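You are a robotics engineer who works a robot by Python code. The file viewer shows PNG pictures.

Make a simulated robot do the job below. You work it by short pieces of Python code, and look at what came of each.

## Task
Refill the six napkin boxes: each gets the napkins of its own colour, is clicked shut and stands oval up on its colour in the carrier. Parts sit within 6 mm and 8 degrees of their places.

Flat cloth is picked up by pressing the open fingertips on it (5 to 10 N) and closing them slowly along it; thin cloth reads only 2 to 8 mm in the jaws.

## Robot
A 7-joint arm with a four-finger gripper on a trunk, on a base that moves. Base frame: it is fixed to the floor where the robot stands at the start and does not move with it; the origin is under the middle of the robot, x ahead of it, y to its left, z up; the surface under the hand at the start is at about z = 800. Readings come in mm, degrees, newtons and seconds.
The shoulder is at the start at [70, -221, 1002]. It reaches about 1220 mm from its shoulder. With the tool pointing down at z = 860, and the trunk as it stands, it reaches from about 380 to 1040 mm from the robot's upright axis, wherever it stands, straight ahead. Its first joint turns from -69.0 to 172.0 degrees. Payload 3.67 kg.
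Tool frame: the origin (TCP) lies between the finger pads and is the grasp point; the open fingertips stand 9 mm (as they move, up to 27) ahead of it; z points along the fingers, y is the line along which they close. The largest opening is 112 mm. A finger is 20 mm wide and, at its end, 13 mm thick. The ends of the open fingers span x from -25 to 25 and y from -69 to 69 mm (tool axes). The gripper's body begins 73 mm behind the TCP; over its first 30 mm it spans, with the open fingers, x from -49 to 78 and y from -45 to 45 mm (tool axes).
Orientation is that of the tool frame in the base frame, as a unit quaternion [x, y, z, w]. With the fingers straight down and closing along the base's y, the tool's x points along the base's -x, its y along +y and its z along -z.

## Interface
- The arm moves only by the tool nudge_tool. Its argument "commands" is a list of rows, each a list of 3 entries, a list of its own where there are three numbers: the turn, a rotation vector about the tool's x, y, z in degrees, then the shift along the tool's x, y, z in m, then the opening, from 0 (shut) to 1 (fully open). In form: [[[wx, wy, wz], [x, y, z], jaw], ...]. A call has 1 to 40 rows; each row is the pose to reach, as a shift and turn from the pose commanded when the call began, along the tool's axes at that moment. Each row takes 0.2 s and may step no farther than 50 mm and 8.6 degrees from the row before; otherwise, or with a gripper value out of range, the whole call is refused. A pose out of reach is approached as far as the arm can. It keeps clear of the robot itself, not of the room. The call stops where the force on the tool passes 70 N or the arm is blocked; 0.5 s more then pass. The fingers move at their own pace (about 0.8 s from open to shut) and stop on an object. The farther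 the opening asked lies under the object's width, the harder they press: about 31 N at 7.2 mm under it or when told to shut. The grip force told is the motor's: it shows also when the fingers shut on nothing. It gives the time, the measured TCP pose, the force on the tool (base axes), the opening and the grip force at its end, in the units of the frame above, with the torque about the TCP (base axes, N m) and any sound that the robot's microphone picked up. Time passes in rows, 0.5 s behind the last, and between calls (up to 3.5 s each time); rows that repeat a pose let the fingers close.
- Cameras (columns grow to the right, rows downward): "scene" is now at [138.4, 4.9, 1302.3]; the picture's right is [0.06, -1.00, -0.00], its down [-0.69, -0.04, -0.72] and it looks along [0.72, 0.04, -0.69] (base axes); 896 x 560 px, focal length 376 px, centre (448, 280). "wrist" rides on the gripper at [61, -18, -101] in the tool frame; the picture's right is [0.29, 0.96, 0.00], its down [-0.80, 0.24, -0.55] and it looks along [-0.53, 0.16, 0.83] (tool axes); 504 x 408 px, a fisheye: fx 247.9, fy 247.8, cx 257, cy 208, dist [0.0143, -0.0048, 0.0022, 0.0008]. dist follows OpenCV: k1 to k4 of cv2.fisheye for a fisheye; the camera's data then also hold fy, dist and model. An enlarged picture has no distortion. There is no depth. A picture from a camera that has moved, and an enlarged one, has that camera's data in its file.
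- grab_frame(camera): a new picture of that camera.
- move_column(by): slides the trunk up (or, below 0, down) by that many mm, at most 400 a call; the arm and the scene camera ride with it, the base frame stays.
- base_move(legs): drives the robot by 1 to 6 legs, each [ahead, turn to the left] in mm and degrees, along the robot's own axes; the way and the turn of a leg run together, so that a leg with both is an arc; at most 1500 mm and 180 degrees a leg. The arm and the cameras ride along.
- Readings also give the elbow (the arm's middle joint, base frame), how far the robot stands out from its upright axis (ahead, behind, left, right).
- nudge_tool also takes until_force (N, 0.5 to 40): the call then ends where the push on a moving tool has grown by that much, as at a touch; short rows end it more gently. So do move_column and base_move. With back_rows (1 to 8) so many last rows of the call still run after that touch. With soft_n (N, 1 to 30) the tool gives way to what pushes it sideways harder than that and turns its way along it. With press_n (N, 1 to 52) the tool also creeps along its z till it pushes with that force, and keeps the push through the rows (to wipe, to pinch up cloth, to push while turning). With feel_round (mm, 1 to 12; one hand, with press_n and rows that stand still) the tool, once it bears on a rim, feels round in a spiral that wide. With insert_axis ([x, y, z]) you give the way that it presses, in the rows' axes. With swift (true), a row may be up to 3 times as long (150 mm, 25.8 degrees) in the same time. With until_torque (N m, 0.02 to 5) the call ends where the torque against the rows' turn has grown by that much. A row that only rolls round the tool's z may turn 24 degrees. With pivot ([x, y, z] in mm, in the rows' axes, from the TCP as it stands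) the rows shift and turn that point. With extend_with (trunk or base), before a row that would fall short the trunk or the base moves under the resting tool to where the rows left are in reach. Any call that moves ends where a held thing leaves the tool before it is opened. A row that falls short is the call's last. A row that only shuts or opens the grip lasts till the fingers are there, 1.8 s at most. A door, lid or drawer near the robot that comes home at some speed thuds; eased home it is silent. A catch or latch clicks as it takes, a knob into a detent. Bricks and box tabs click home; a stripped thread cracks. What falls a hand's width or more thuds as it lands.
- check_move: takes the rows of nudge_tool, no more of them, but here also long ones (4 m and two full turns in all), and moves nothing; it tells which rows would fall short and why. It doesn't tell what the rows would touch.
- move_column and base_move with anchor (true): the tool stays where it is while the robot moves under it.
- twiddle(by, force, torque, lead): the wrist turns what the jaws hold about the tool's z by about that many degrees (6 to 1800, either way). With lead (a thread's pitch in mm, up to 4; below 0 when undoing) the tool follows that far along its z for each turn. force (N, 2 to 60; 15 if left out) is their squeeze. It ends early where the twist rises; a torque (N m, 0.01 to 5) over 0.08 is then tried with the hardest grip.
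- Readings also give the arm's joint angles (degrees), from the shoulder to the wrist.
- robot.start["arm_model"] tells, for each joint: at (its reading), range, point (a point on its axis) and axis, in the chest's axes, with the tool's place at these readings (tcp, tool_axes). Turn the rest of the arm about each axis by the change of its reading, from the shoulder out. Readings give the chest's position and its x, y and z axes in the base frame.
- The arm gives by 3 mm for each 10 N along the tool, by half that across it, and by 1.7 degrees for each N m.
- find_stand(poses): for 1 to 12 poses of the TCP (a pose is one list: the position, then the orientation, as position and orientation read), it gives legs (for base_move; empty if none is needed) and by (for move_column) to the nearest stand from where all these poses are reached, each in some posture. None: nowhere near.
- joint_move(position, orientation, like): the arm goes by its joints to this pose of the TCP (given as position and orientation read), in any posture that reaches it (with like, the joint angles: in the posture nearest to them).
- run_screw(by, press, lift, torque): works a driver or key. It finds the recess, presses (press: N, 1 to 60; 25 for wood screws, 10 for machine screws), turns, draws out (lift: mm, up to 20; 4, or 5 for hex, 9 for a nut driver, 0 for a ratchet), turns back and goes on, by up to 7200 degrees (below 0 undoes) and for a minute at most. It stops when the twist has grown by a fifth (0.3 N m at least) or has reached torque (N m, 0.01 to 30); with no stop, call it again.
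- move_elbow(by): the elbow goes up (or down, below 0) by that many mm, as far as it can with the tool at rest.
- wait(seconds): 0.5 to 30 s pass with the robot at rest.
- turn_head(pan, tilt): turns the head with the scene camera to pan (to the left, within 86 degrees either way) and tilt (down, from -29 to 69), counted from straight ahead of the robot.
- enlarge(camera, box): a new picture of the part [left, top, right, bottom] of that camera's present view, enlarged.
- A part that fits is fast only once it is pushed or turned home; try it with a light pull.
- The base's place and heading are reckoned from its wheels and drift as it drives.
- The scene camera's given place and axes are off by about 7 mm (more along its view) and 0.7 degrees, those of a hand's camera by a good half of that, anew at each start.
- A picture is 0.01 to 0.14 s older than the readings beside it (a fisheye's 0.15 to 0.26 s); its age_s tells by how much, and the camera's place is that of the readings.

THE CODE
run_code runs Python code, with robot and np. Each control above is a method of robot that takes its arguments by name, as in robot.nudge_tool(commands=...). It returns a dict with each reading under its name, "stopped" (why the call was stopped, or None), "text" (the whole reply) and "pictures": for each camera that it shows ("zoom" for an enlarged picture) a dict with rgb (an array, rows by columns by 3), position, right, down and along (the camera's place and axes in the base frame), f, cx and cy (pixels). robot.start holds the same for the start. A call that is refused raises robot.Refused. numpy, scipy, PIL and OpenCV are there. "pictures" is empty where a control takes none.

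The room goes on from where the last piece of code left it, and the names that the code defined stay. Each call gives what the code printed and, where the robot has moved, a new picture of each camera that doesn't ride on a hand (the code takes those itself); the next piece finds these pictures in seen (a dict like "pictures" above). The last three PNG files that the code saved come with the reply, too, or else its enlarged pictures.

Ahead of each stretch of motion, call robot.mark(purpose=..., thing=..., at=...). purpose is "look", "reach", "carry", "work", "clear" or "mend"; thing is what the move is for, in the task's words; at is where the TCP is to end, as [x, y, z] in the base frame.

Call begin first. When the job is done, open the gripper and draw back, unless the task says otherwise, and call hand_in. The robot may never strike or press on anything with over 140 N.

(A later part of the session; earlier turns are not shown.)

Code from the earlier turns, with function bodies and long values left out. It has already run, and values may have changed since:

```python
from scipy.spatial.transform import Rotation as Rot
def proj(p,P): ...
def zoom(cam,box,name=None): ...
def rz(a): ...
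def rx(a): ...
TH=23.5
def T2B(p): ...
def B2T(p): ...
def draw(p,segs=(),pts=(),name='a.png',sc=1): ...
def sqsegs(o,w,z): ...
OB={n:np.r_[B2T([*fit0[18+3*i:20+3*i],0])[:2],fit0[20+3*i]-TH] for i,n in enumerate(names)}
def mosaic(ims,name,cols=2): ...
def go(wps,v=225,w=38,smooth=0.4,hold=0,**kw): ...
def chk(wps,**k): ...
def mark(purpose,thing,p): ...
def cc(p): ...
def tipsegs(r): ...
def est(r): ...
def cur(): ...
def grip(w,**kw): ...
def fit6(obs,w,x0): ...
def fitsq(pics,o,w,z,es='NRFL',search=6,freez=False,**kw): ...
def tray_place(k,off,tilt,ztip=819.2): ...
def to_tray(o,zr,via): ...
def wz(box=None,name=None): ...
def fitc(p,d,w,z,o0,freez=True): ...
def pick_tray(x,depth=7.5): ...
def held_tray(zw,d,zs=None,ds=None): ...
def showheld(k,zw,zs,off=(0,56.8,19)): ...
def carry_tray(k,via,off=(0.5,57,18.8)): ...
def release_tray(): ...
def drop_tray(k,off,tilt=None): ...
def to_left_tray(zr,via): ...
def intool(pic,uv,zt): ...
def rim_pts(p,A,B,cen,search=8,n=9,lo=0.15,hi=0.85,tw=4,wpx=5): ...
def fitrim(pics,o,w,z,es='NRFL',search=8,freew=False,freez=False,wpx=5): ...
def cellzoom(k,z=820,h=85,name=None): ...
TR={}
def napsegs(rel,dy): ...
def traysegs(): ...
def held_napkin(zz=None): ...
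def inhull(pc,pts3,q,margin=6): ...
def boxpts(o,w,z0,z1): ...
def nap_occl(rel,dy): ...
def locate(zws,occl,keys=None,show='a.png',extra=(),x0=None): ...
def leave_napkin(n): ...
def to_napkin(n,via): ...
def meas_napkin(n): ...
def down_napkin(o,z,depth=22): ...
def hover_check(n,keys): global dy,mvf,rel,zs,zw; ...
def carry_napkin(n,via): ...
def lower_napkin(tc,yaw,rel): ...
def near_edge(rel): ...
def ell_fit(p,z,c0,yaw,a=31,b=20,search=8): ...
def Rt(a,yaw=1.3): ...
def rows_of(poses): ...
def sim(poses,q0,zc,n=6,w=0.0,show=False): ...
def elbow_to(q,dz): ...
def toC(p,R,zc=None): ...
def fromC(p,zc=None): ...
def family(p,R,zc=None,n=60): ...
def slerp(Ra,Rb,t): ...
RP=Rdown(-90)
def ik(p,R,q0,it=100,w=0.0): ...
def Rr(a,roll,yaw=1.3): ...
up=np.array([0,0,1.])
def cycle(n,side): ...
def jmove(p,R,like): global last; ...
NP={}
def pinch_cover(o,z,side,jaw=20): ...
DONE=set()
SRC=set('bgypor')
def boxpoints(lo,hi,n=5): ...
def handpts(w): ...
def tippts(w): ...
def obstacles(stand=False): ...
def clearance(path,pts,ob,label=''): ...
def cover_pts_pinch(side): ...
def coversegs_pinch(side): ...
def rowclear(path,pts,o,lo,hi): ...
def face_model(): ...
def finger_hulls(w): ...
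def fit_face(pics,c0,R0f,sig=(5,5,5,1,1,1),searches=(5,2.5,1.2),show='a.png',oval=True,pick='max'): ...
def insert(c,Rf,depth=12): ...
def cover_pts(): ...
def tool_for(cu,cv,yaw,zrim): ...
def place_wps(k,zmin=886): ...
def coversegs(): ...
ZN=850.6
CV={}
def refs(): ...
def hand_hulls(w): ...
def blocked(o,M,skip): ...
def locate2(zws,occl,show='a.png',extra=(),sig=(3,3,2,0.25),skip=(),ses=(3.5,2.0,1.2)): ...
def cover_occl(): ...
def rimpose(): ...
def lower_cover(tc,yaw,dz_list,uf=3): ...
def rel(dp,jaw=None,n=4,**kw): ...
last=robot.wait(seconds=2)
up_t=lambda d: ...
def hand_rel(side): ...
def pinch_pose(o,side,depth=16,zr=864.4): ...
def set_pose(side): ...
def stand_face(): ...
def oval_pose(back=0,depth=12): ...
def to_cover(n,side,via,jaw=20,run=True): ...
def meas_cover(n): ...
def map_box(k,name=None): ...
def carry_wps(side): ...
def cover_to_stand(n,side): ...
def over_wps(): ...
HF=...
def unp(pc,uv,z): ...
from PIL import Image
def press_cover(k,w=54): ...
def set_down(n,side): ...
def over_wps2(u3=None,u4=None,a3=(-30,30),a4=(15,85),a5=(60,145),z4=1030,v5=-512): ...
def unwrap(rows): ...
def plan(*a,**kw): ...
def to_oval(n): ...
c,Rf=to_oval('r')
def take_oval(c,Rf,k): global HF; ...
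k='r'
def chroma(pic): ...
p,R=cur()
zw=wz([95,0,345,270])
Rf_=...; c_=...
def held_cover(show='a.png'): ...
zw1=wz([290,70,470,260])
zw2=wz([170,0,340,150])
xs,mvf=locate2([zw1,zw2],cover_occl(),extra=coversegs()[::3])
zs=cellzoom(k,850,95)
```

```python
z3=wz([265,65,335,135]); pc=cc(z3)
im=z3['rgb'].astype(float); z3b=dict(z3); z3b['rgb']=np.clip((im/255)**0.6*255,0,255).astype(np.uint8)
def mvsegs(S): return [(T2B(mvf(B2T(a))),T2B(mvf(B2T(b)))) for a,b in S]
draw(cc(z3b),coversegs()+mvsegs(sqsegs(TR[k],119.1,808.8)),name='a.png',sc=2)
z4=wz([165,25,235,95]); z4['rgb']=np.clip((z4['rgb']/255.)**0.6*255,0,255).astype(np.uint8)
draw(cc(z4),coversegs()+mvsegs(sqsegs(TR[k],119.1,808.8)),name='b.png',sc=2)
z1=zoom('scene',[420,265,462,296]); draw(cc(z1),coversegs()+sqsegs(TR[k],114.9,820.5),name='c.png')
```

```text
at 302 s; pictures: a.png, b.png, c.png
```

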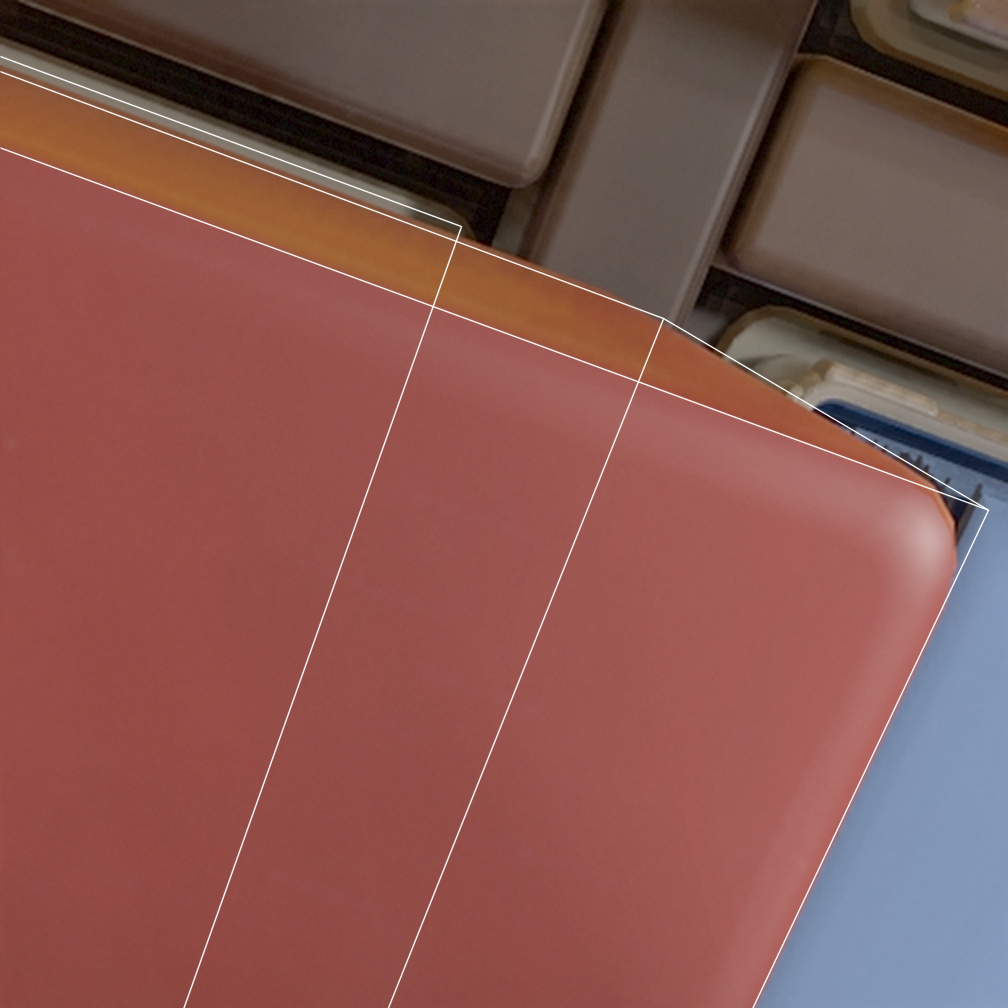

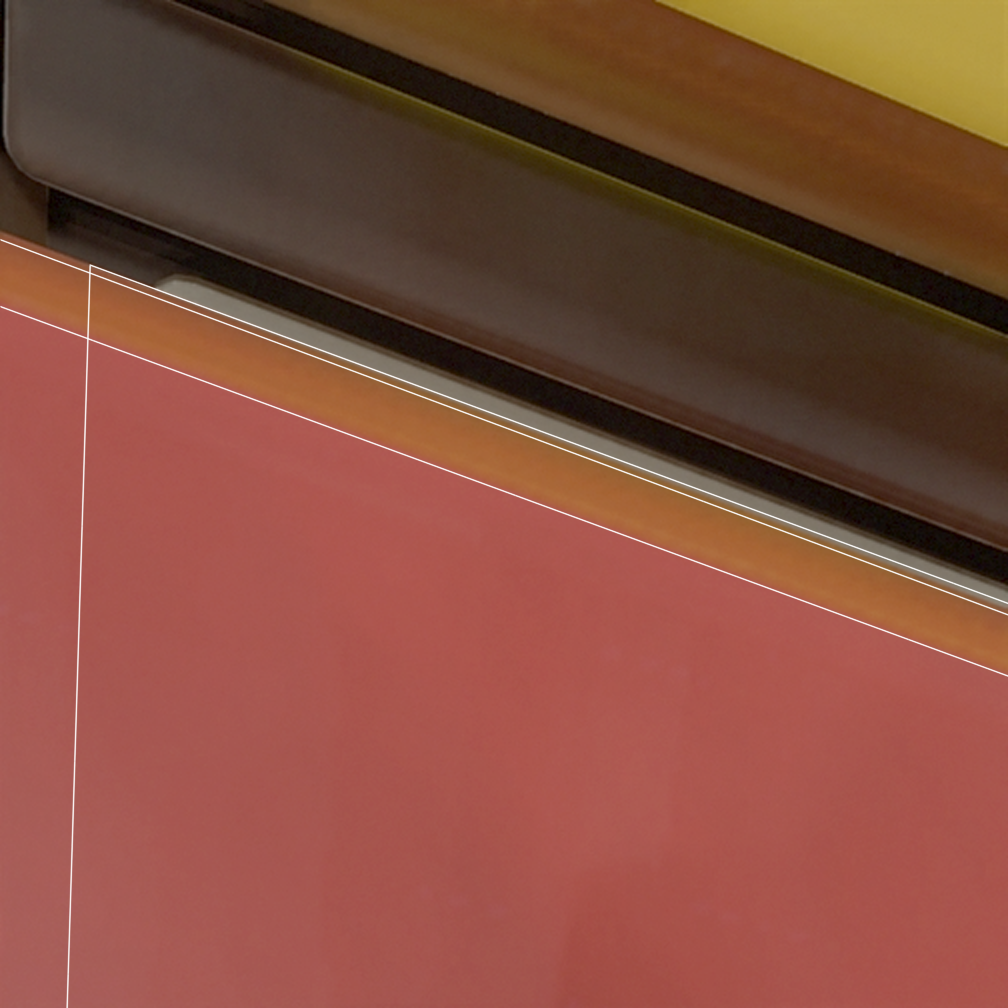

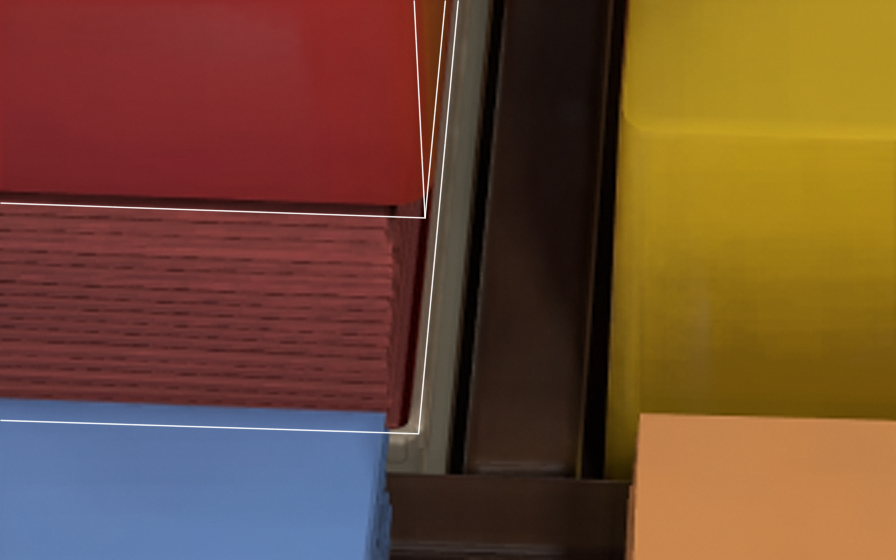

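```python
import cv2
from scipy.ndimage import map_coordinates
def ortho(pic,z,u0,u1,v0,v1,s=8):
    """top-down view on plane z; rows = u descending, columns = v descending"""
    pc=cc(pic); U=np.arange(u1,u0,-1/s)-0.5/s; V=np.arange(v1,v0,-1/s)-0.5/s
    UU,VV=np.meshgrid(U,V,indexing='ij'); P=np.stack([UU,VV,np.full_like(UU,z)],-1).reshape(-1,3)@rz(TH).T
    q=proj(pc,P); return cv2.remap(pic['rgb'],(q[:,0]-0.5).reshape(UU.shape).astype(np.float32),(q[:,1]-0.5).reshape(UU.shape).astype(np.float32),cv2.INTER_LINEAR)
def gam(im,g=0.55): return np.clip((im/255.)**g*255,0,255).astype(np.uint8)
def grid(im,u1,v1,s=8,step=10):
    im=im.copy(); H,W=im.shape[:2]
    for u in range(int(u1)//step*step,int(u1-H/s),-step):
        y=int(round((u1-u)*s)); im[y:y+1,::4]=255; cv2.putText(im,str(u),(0,y-2),0,0.35,(0,255,255),1)
    for v in range(int(np.floor(v1/step))*step,int(v1-W/s),-step):
        x=int(round((v1-v)*s)); im[::4,x:x+1]=255; cv2.putText(im,str(v),(x+2,10),0,0.35,(0,255,255),1)
    return im
print(T2B([100,50,0]),rz(TH)@[100,50,0])
zA=wz([160,10,330,150]); pA=cur()
ims=[grid(gam(ortho(zA,z_,625,780,-220,-180,7)),780,-180,7) for z_ in (808.8,818.3,857.2)]
Image.fromarray(np.hstack(ims)).save('a.png')
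```

```text
[71.77 85.73  0.  ] [71.77 85.73  0.  ]
at 302 s; pictures: a.png
```

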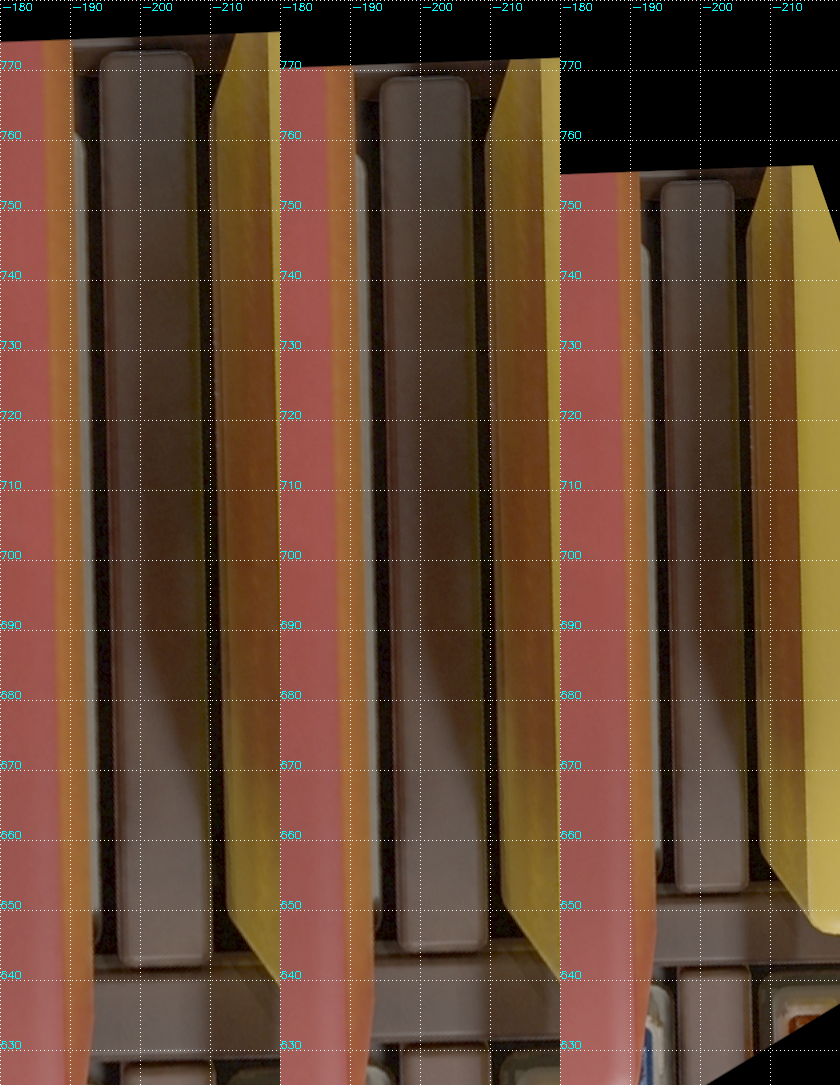

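```python
tc=np.array([701.5,-133.0,820.5]); yw=1.36
lower_cover(tc,yw,[(33,12),(25,20),(3,25)])
zB=wz([160,10,330,150]); zB2=wz([130,0,350,160]); pB=cur(); rp=rimpose(); print(rp)
ims=[grid(gam(ortho(zA,818.3,625,780,-220,-180,7)),780,-180,7),grid(gam(ortho(zB2,818.3,625,780,-220,-180,7)),780,-180,7),grid(gam(ortho(zB2,rp[0][2],625,780,-220,-180,7)),780,-180,7)]
Image.fromarray(np.hstack(ims)).save('a.png')
z1=zoom('scene',[420,265,462,296]); draw(cc(z1),coversegs()+sqsegs(TR[k],114.9,820.5),name='c.png')
```

```text
t 303.9 T [ 666.37 -135.67  896.7 ] x [ 0.03 -1.    0.  ] z [-0.03 -0.01 -1.  ] F [ 0.39  0.16 -0.2 ] Tq [0.03 0.05 0.03] w 46.1 gf 28.8 stop None q [138.   4.  47. 103. -39. -56. -29.]
   >> joints allow a turn about the tool's z of: [110.0, -160.0]
rim over base rim [-0.01 -1.39  3.78] (np.float64(1.2215187184859182), array([-0.  , -0.01, -1.  ]))
(array([ 701.49, -134.39,  824.28]), np.float64(1.2215187184859182), array([-0.  , -0.01, -1.  ]))
at 304 s; pictures: scene, a.png, c.png
```

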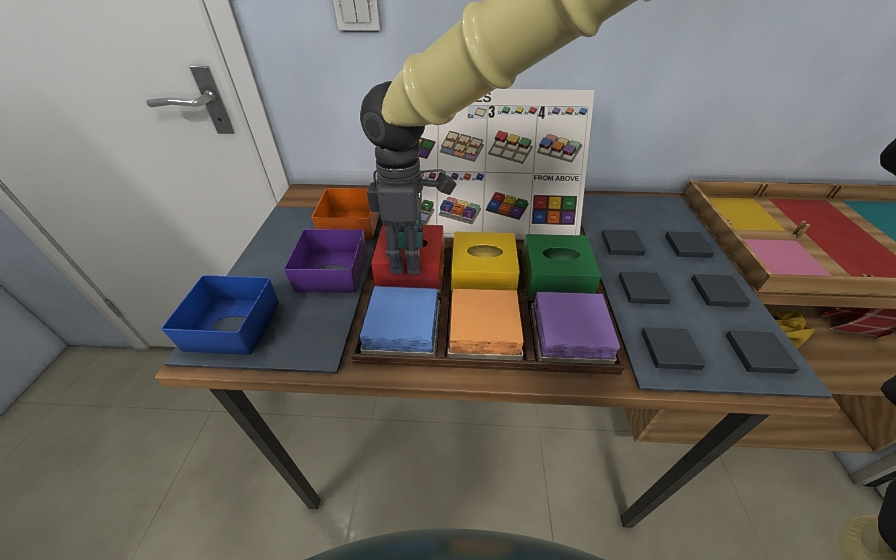

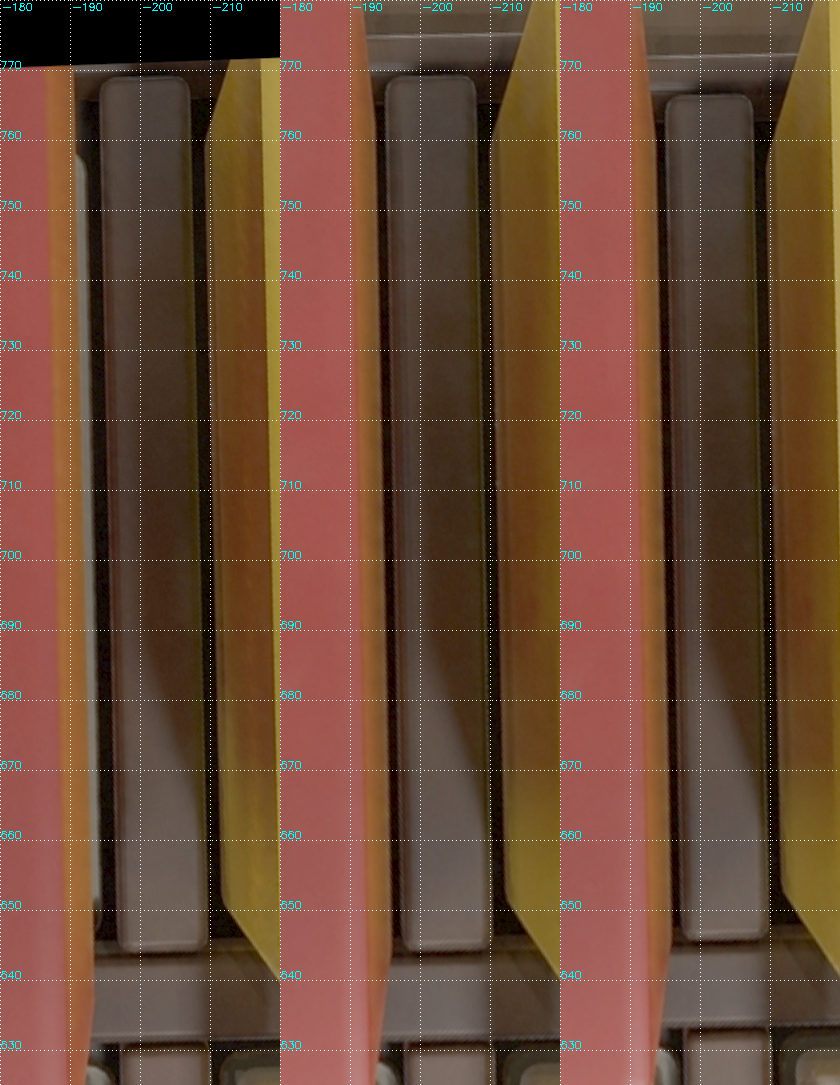

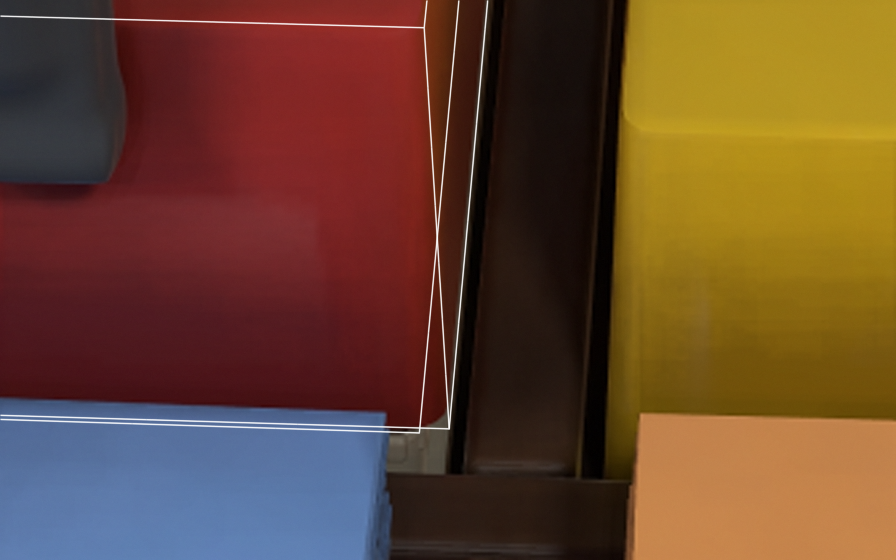

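```python
tc=np.array([701.2,-133.65,820.5]); yw=1.3
mark('work','red box cover, down onto its base',tool_for(tc[0],tc[1],yw,tc[2]-11)[0])
lower_cover(tc,yw,[(2.5,5),(-11.5,10)],uf=6)
z1=zoom('scene',[420,265,462,296]); draw(cc(z1),coversegs()+sqsegs(TR[k],114.9,820.5),name='c.png')
```

```text
t 305.9 T [ 665.91 -135.47  887.9 ] x [ 0.03 -1.    0.  ] z [-0.03 -0.   -1.  ] F [ 0.63 -0.06  1.4 ] Tq [-0.01  0.09  0.  ] w 46.1 gf 29.2 stop stopped in row 8: the force on the tool changed by as much as was asked; the commanded pose now lies on the row's line, as far along as the tool got q [137.   4.  48. 103. -40. -56. -28.]
   >> joints allow a turn about the tool's z of: [110.0, -160.0]
   >> stopped in row 8: the force on the tool changed by as much as was asked; the commanded pose now lies on the row's line, as far along as the tool got
rim over base rim [-0.12 -0.07 -3.74] (np.float64(1.2189727100885432), array([-0., -0., -1.]))
at 306 s; pictures: scene, c.png
```

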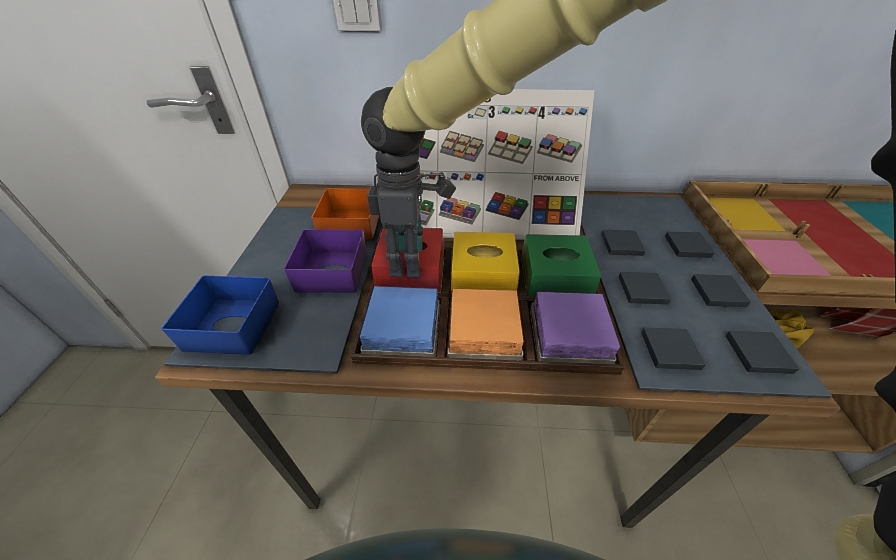

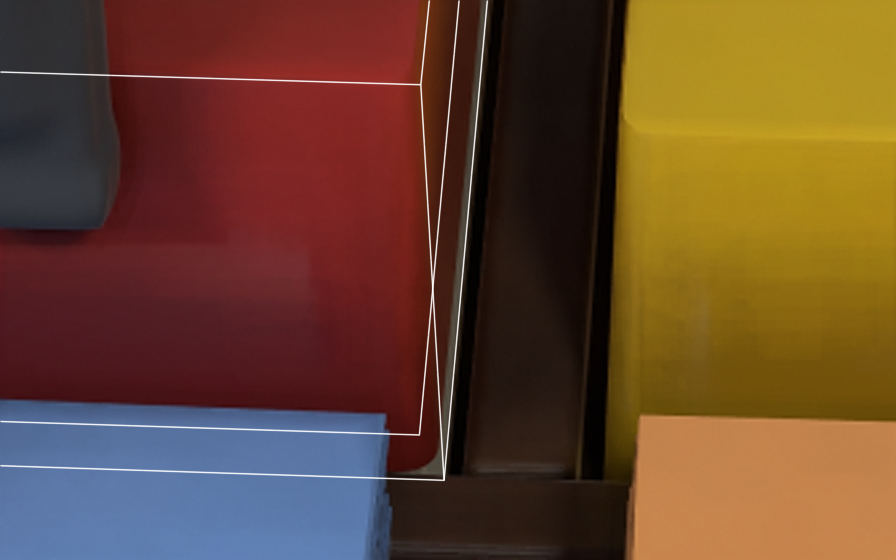

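```python
zw1=wz([290,70,470,260]); zw2=wz([170,0,340,150]); xs,mvf=locate2([zw1,zw2],cover_occl(),extra=coversegs()[::3],show=None)
print(rimpose()[0]-mvf([*TR[k][:2],820.5]))
zC=wz([130,0,350,160]); z3=wz([265,75,335,145]); z3['rgb']=gam(z3['rgb']); draw(cc(z3),coversegs(),name='b.png',sc=2)
ims=[grid(gam(ortho(zA,818.3,625,780,-220,-180,7)),780,-180,7),grid(gam(ortho(zC,818.3,625,780,-220,-180,7)),780,-180,7)]
Image.fromarray(np.hstack(ims)).save('a.png')
z1=zoom('scene',[355,262,403,296]); z1['rgb']=gam(z1['rgb'],0.7); draw(cc(z1),coversegs(),name='c.png')
```

```text
shift [-0.16 -0.82  0.93  0.21] n 89 med 0.33 {'yLmax': (10, 0.0), 'bNinner': (13, 0.0), 'bRinner': (13, -0.4), 'bFinner': (3, 0.0), 'bLinner': (1, -1.7), 'bRrim': (13, 4.2), 'oFinner': (1, -1.6), 'oLinner': (13, -0.3), 'oLrim': (13, 6.6)}
[-0.76  0.18 -4.67]
at 306 s; pictures: b.png, a.png, c.png
```

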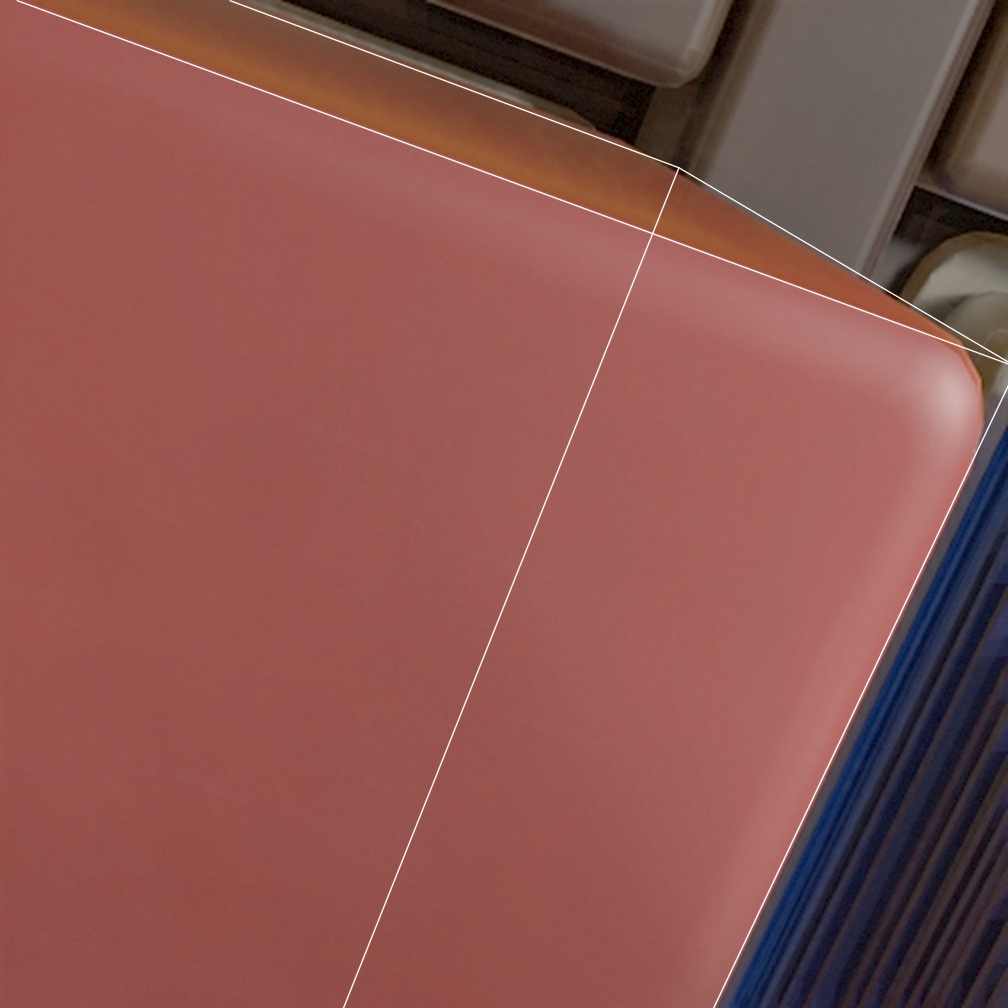

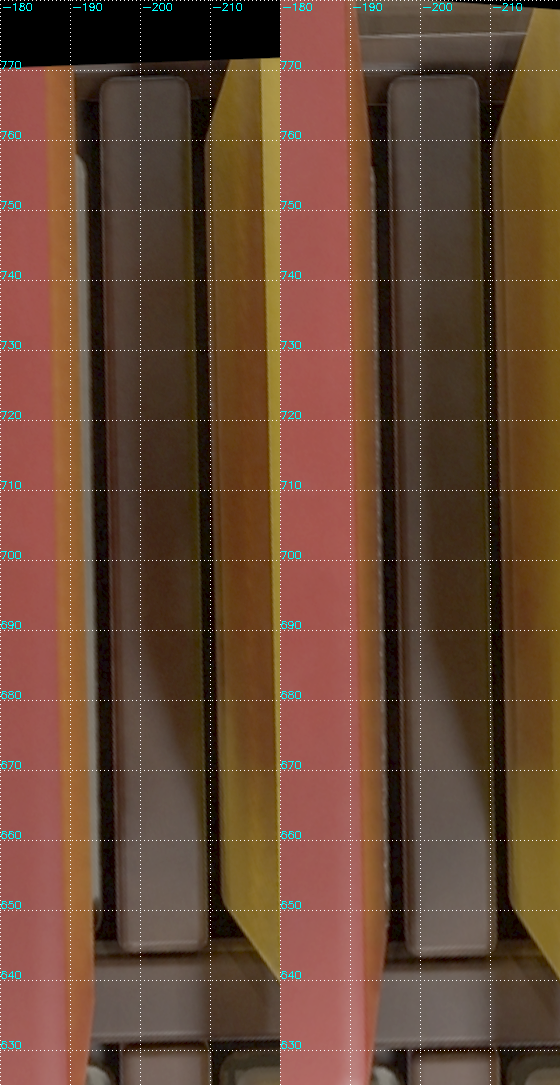

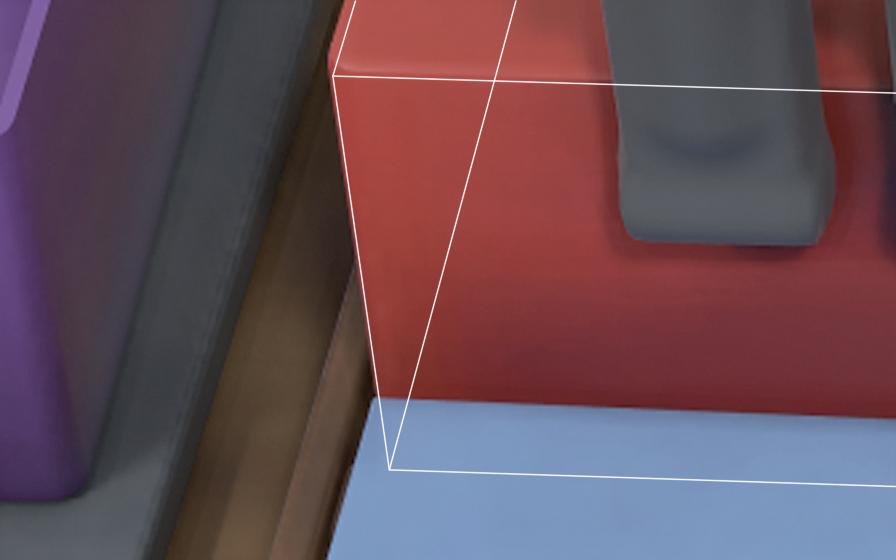

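```python
p,R=cur()
go([(p+[1.0,0,0.5],None,None,6),(p+[3.0,0,0.3],None,None,6),(p+[3.0,0,-8.0],None,None,10)],smooth=0.2,until_force=6)
print(rimpose())
z1=zoom('scene',[420,265,462,296]); draw(cc(z1),coversegs(),name='c.png')
```

```text
t 307.8 T [ 667.93 -133.84  880.9 ] x [ 0.03 -1.    0.  ] z [-0.03 -0.   -1.  ] F [-0.04 -0.85 -1.7 ] Tq [0.   0.03 0.  ] w 46.1 gf 28.9 stop None q [136.   4.  47. 103. -40. -55. -29.]
   >> joints allow a turn about the tool's z of: [110.0, -160.0]
(array([ 702.88, -133.05,  809.63]), np.float64(1.221491056067847), array([-0., -0., -1.]))
at 308 s; pictures: scene, c.png
```

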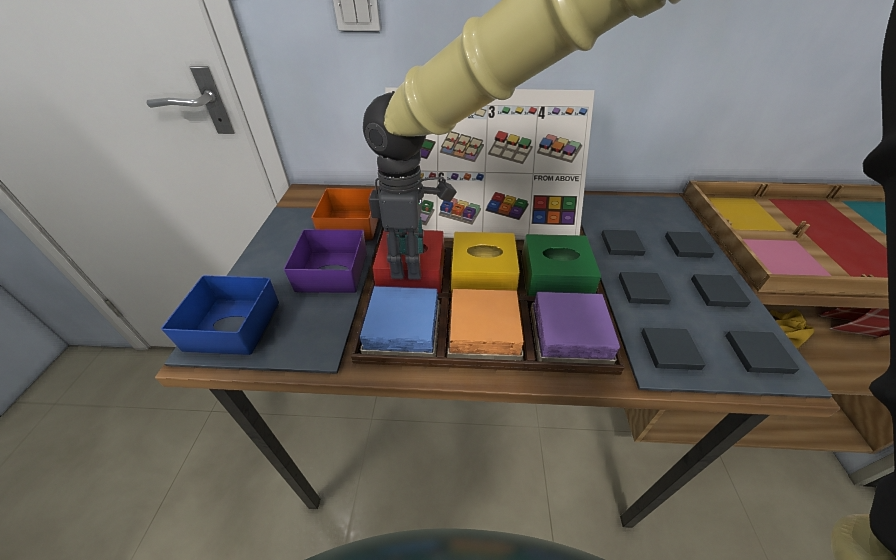

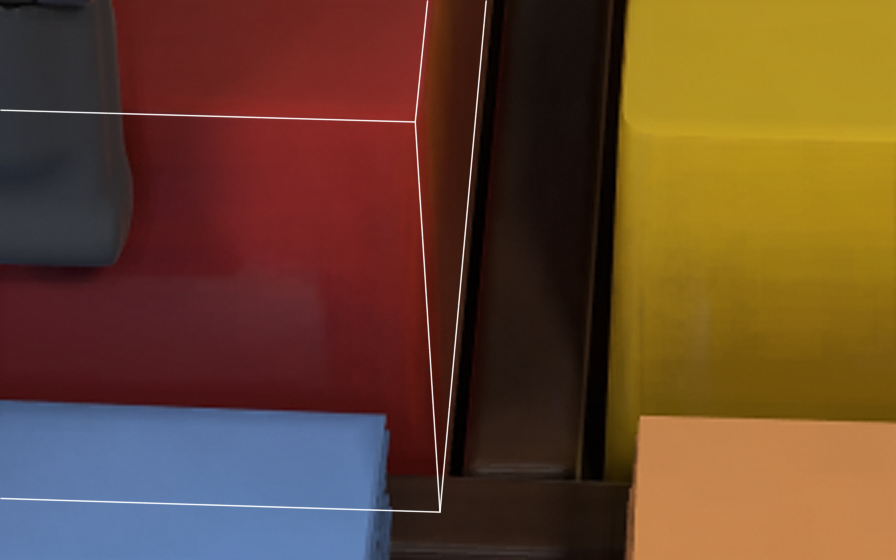

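```python
ok=press_cover('r'); print(ok)
if ok:
    DONE.add('r'); CV['r']=np.array([703.5,-133.3,1.2])
    n='b'; side=-1
    p,R=cur(); pp,Rp=pinch_pose(OB[n],side); print(pp)
    via=[((600,10,960),rx(18)@RP,30)]
    wps=[(p+up*22,None,None,70),(np.r_[p[:2],935],None,None,160)]+via+[(pp+[0,-18,62],Rp,20)]
    rows,path=plan(wps); ob=obstacles()
    clearance(path[2:],tippts(30),ob,'tips'); clearance(path,handpts(30),ob,'hand'); chk(wps)
zoom('scene',[380,85,600,240],'a.png')
```

```text
t 308.4 T [ 668.17 -134.05  880.7 ] x [ 0.03 -1.    0.  ] z [-0.03 -0.   -1.  ] F [0.93 0.14 0.3 ] Tq [ 0.02 -0.04 -0.01] w 56.5 gf 0.0 stop None q [136.   4.  47. 103. -40. -55. -29.]
   >> mean force: [-0.03, -0.16, -0.05]
   >> joints allow a turn about the tool's z of: [110.0, -160.0]
t 310.0 T [ 704.1 -131.9  899.8] x [ 0.03 -1.   -0.  ] z [ 0.  0. -1.] F [ 0.11  0.5  -0.5 ] Tq [-0.   -0.01  0.02] w 54.2 gf 0.1 stop None q [136.   4.  47.  99. -40. -57. -31.]
   >> joints allow a turn about the tool's z of: [110.0, -160.0]
t 312.7 T [ 703.03 -131.87  894.  ] x [ 0.03 -1.    0.  ] z [ 0. -0. -1.] F [-1.34 -0.07  4.7 ] Tq [-0.03  0.07 -0.02] w 53.4 gf 0.0 stop stopped in row 9: the force on the tool changed by as much as was asked; the commanded pose now lies on the row's line, as far along as the tool got q [136.   4.  47.  99. -41. -56. -31.]
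   >> joints allow a turn about the tool's z of: [110.0, -160.0]
   >> heard: snap
   >> stopped in row 9: the force on the tool changed by as much as was asked; the commanded pose now lies on the row's line, as far along as the tool got
True
[493.09 139.08 869.78]
tips 10 [(30, 0, 'cell r'), (31, 9, 'cover b'), (58, 2, 'cover p'), (66, 2, 'cell b')]
hand 12 [(45, 0, 'cell r'), (66, 11, 'cover b'), (72, 0, 'cell y'), (77, 0, 'cell b')]
12 rows; every row is in reach
at 313 s; pictures: scene, a.png
```

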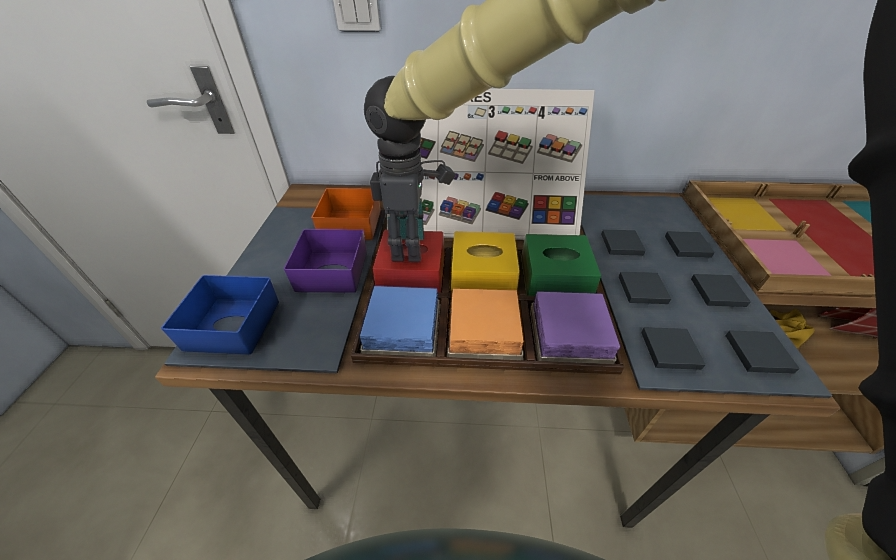

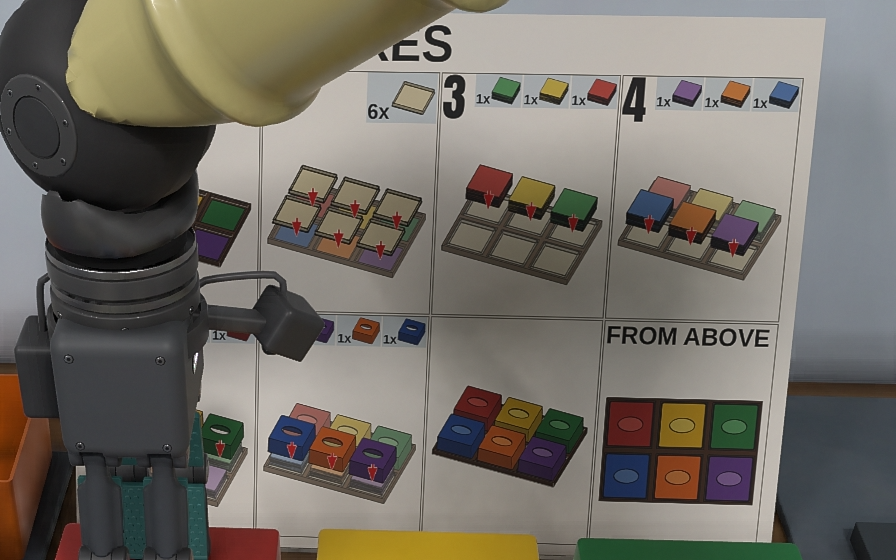

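```python
n='o'; side=-1
p,R=cur(); pp,Rp=pinch_pose(OB[n],side); print(pp)
via=[((745,-65,950),rx(16)@RP,30)]
wps=[(p+up*22,None,None,70),(np.r_[p[:2],935],None,None,160)]+via+[(pp+[0,-18,62],Rp,20)]
rows,path=plan(wps); ob=obstacles()
clearance(path[2:],tippts(30),ob,'tips'); clearance(path,handpts(30),ob,'hand'); chk(wps+[(pp,None,None)])
ob.pop('cover o'); clearance([(pp,Rp)],handpts(20),ob,'hand at pinch'); clearance([(pp,Rp)],tippts(20),ob,'tips at pinch')
```

```text
[798.54  11.36 869.78]
tips 7 [(29, 0, 'cell r'), (31, 6, 'cover o'), (33, 6, 'cover p'), (68, 0, 'cell y')]
hand 9 [(45, 0, 'cell r'), (51, 8, 'sheet'), (66, 8, 'cover o'), (66, 8, 'cover p')]
11 rows; every row is in reach
hand at pinch 1 [(8, 0, 'cover p'), (18, 0, 'sheet'), (20, 0, 'cell r'), (62, 0, 'table')]
tips at pinch 1 [(17, 0, 'cover p'), (27, 0, 'table'), (55, 0, 'cell r'), (168, 0, 'cover b')]
at 313 s; pictures: scene
```

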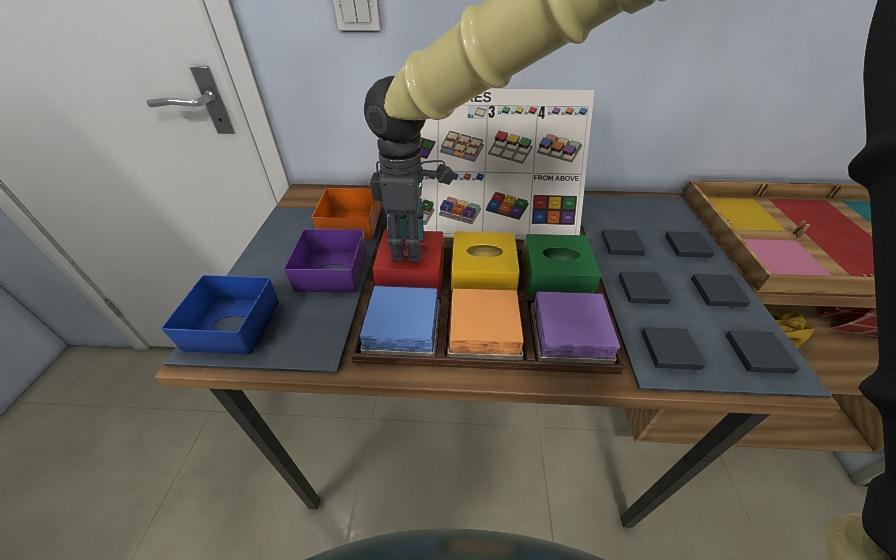

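```python
n='p'; side=-1
p,R=cur(); pp,Rp=pinch_pose(OB[n],side); print(pp)
via=[((665,-65,945),rx(18)@RP,30)]
wps=[(p+up*22,None,None,70),(np.r_[p[:2],935],None,None,160)]+via+[(pp+[0,-18,62],Rp,20)]
rows,path=plan(wps); ob=obstacles()
clearance(path[2:],tippts(30),ob,'tips'); clearance(path,handpts(30),ob,'hand'); chk(wps+[(pp,None,None)])
ob.pop('cover p'); clearance([(pp,Rp)],handpts(20),ob,'hand at pinch'); clearance([(pp,Rp)],tippts(20),ob,'tips at pinch')
```

```text
[639.46   7.7  869.78]
tips 7 [(29, 0, 'cell r'), (31, 6, 'cover p'), (60, 3, 'cell b'), (67, 0, 'cell y')]
hand 9 [(45, 0, 'cell r'), (66, 8, 'cover p'), (72, 0, 'cell y'), (77, 0, 'cell b')]
11 rows; every row is in reach
hand at pinch 1 [(19, 0, 'cell r'), (36, 0, 'cell b'), (62, 0, 'table'), (82, 0, 'cover b')]
tips at pinch 1 [(27, 0, 'table'), (53, 0, 'cell r'), (53, 0, 'cover b'), (61, 0, 'cell b')]
at 313 s; pictures: scene
```

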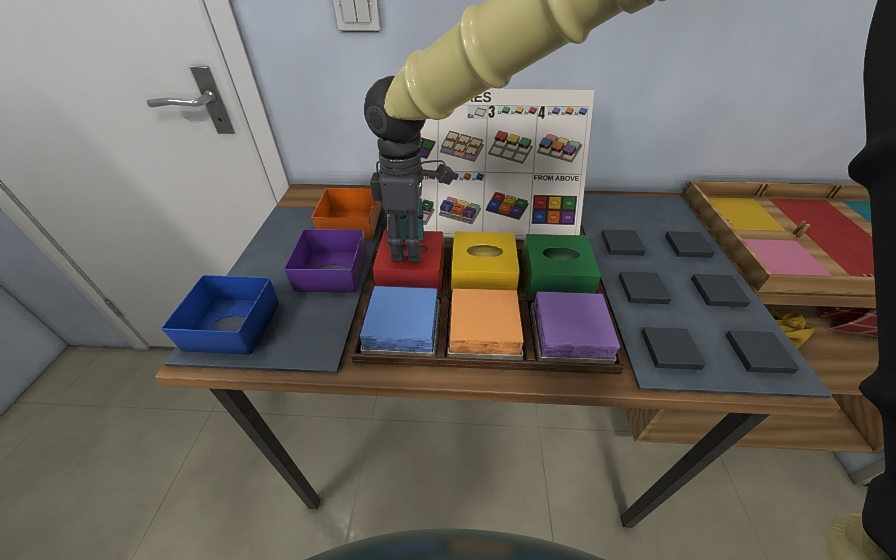

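```python
to_cover('p',-1,via)
o,z=meas_cover('p')
mosaic([draw(cc(cellzoom(kk,830,80)),sqsegs(TR[kk],114.9,820.5)+sqsegs(NP[kk],108.9,ZN),name=None) for kk in 'op'],'b.png',2)
```

```text
tips 7 [(29, 0, 'cell r'), (31, 6, 'cover p'), (60, 3, 'cell b'), (67, 0, 'cell y')]
hand 9 [(45, 0, 'cell r'), (66, 8, 'cover p'), (72, 0, 'cell y'), (77, 0, 'cell b')]
t 315.1 T [640.19 -12.3  930.9 ] x [ 0.06 -0.84 -0.54] z [-0.01  0.54 -0.84] F [-0.16  0.39  0.2 ] Tq [ 0.02 -0.04 -0.01] w 20.0 gf 0.0 stop None q [131.  11.  58. 107. -37. -31. -30.]
   >> joints allow a turn about the tool's z of: [210.0, -160.0]
p [698.42  24.81   3.75] 862.8 0.32 model [697.75  24.83   3.17]
at 315 s; pictures: scene, a.png, b.png
```

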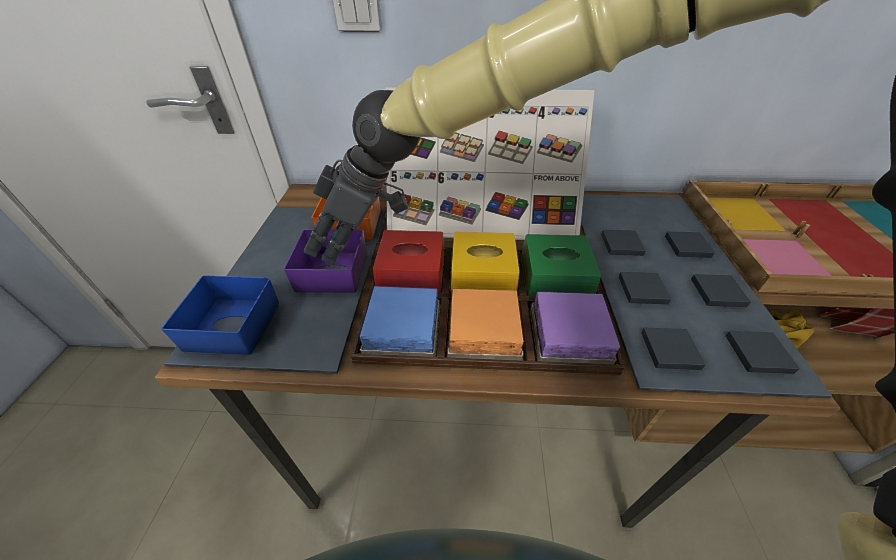

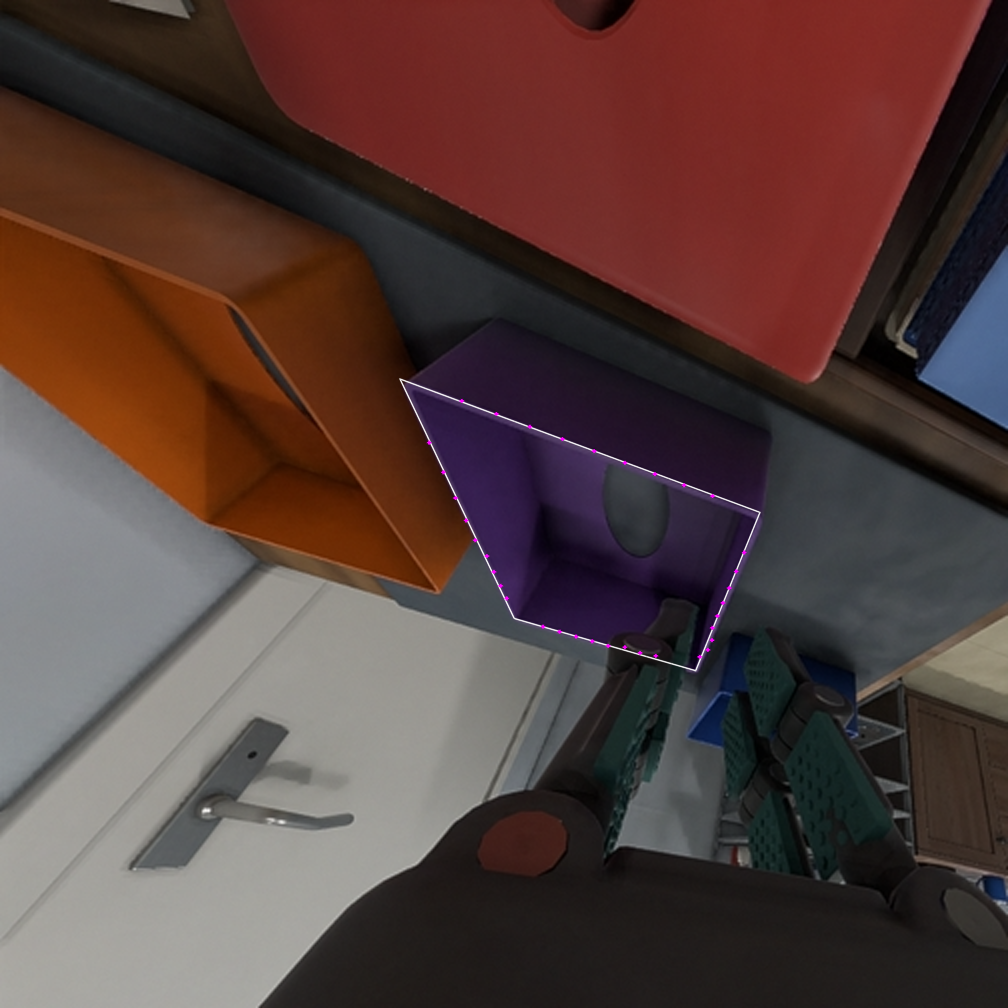

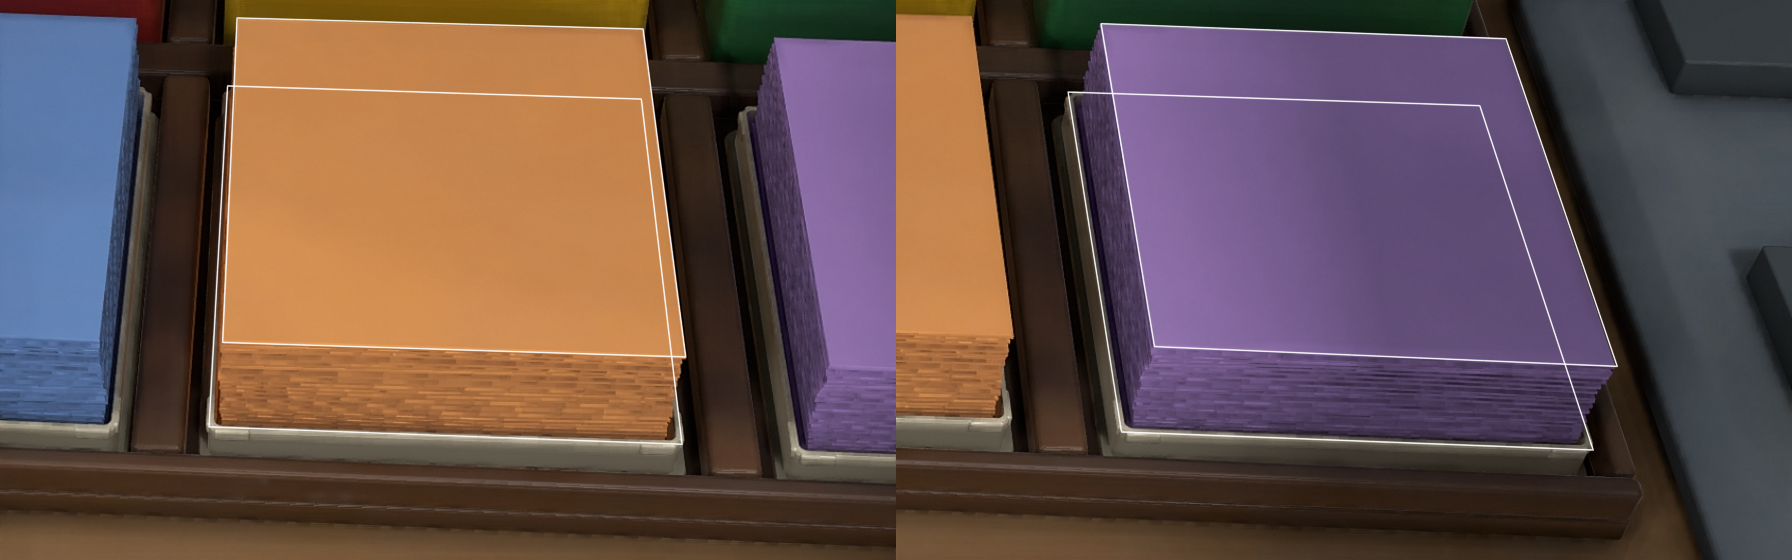

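```python
map_box('r','b.png')
o[2]=3.4
pinch_cover(o,z,-1)
SRC.discard('p'); chk(carry_wps(-1))
if 1<last['gripper_width']<4: cover_to_stand('p',-1)
```

```text
box r [ 702.19 -133.4     1.13] off cell [-2.64 -1.13 -0.02] 0.61
t 316.7 T [641.23   6.88 867.6 ] x [ 0.07 -0.83 -0.55] z [-0.01  0.55 -0.84] F [ 0.25  0.33 -0.6 ] Tq [-0.02 -0.02 -0.05] w 20.0 gf 0.2 stop None q [127.   7.  55. 106. -38. -26. -30.]
   >> joints allow a turn about the tool's z of: [200.0, -160.0]
t 317.2 T [641.41   6.8  867.3 ] x [ 0.06 -0.84 -0.54] z [-0.01  0.54 -0.84] F [-0.14  0.17  0.2 ] Tq [ 0.02  0.02 -0.02] w 2.1 gf 26.9 stop None q [127.   7.  55. 106. -38. -26. -30.]
   >> mean force: [0.23, 0.1, -0.18]
   >> joints allow a turn about the tool's z of: [200.0, -160.0]
20 rows; every row is in reach
cover 17 [(5, 16, 'cell p'), (19, 15, 'cell g'), (27, 4, 'cell r'), (27, 7, 'cell y')]
hand 20 [(21, 0, 'cell r'), (38, 0, 'cell b'), (64, 0, 'table'), (69, 19, 'cell p')]
t 321.8 T [ 511.17 -382.01  929.6 ] x [ 0.03 -0.57  0.82] z [ 0.04 -0.82 -0.57] F [-0.58 -0.08 -1.4 ] Tq [0.04 0.04 0.02] w 2.1 gf 26.6 stop None q [154.  -3.  38. 130. -54. -81. -16.]
   >> joints allow a turn about the tool's z of: [50.0, -170.0]
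at 322 s; pictures: scene, b.png, a.png
```

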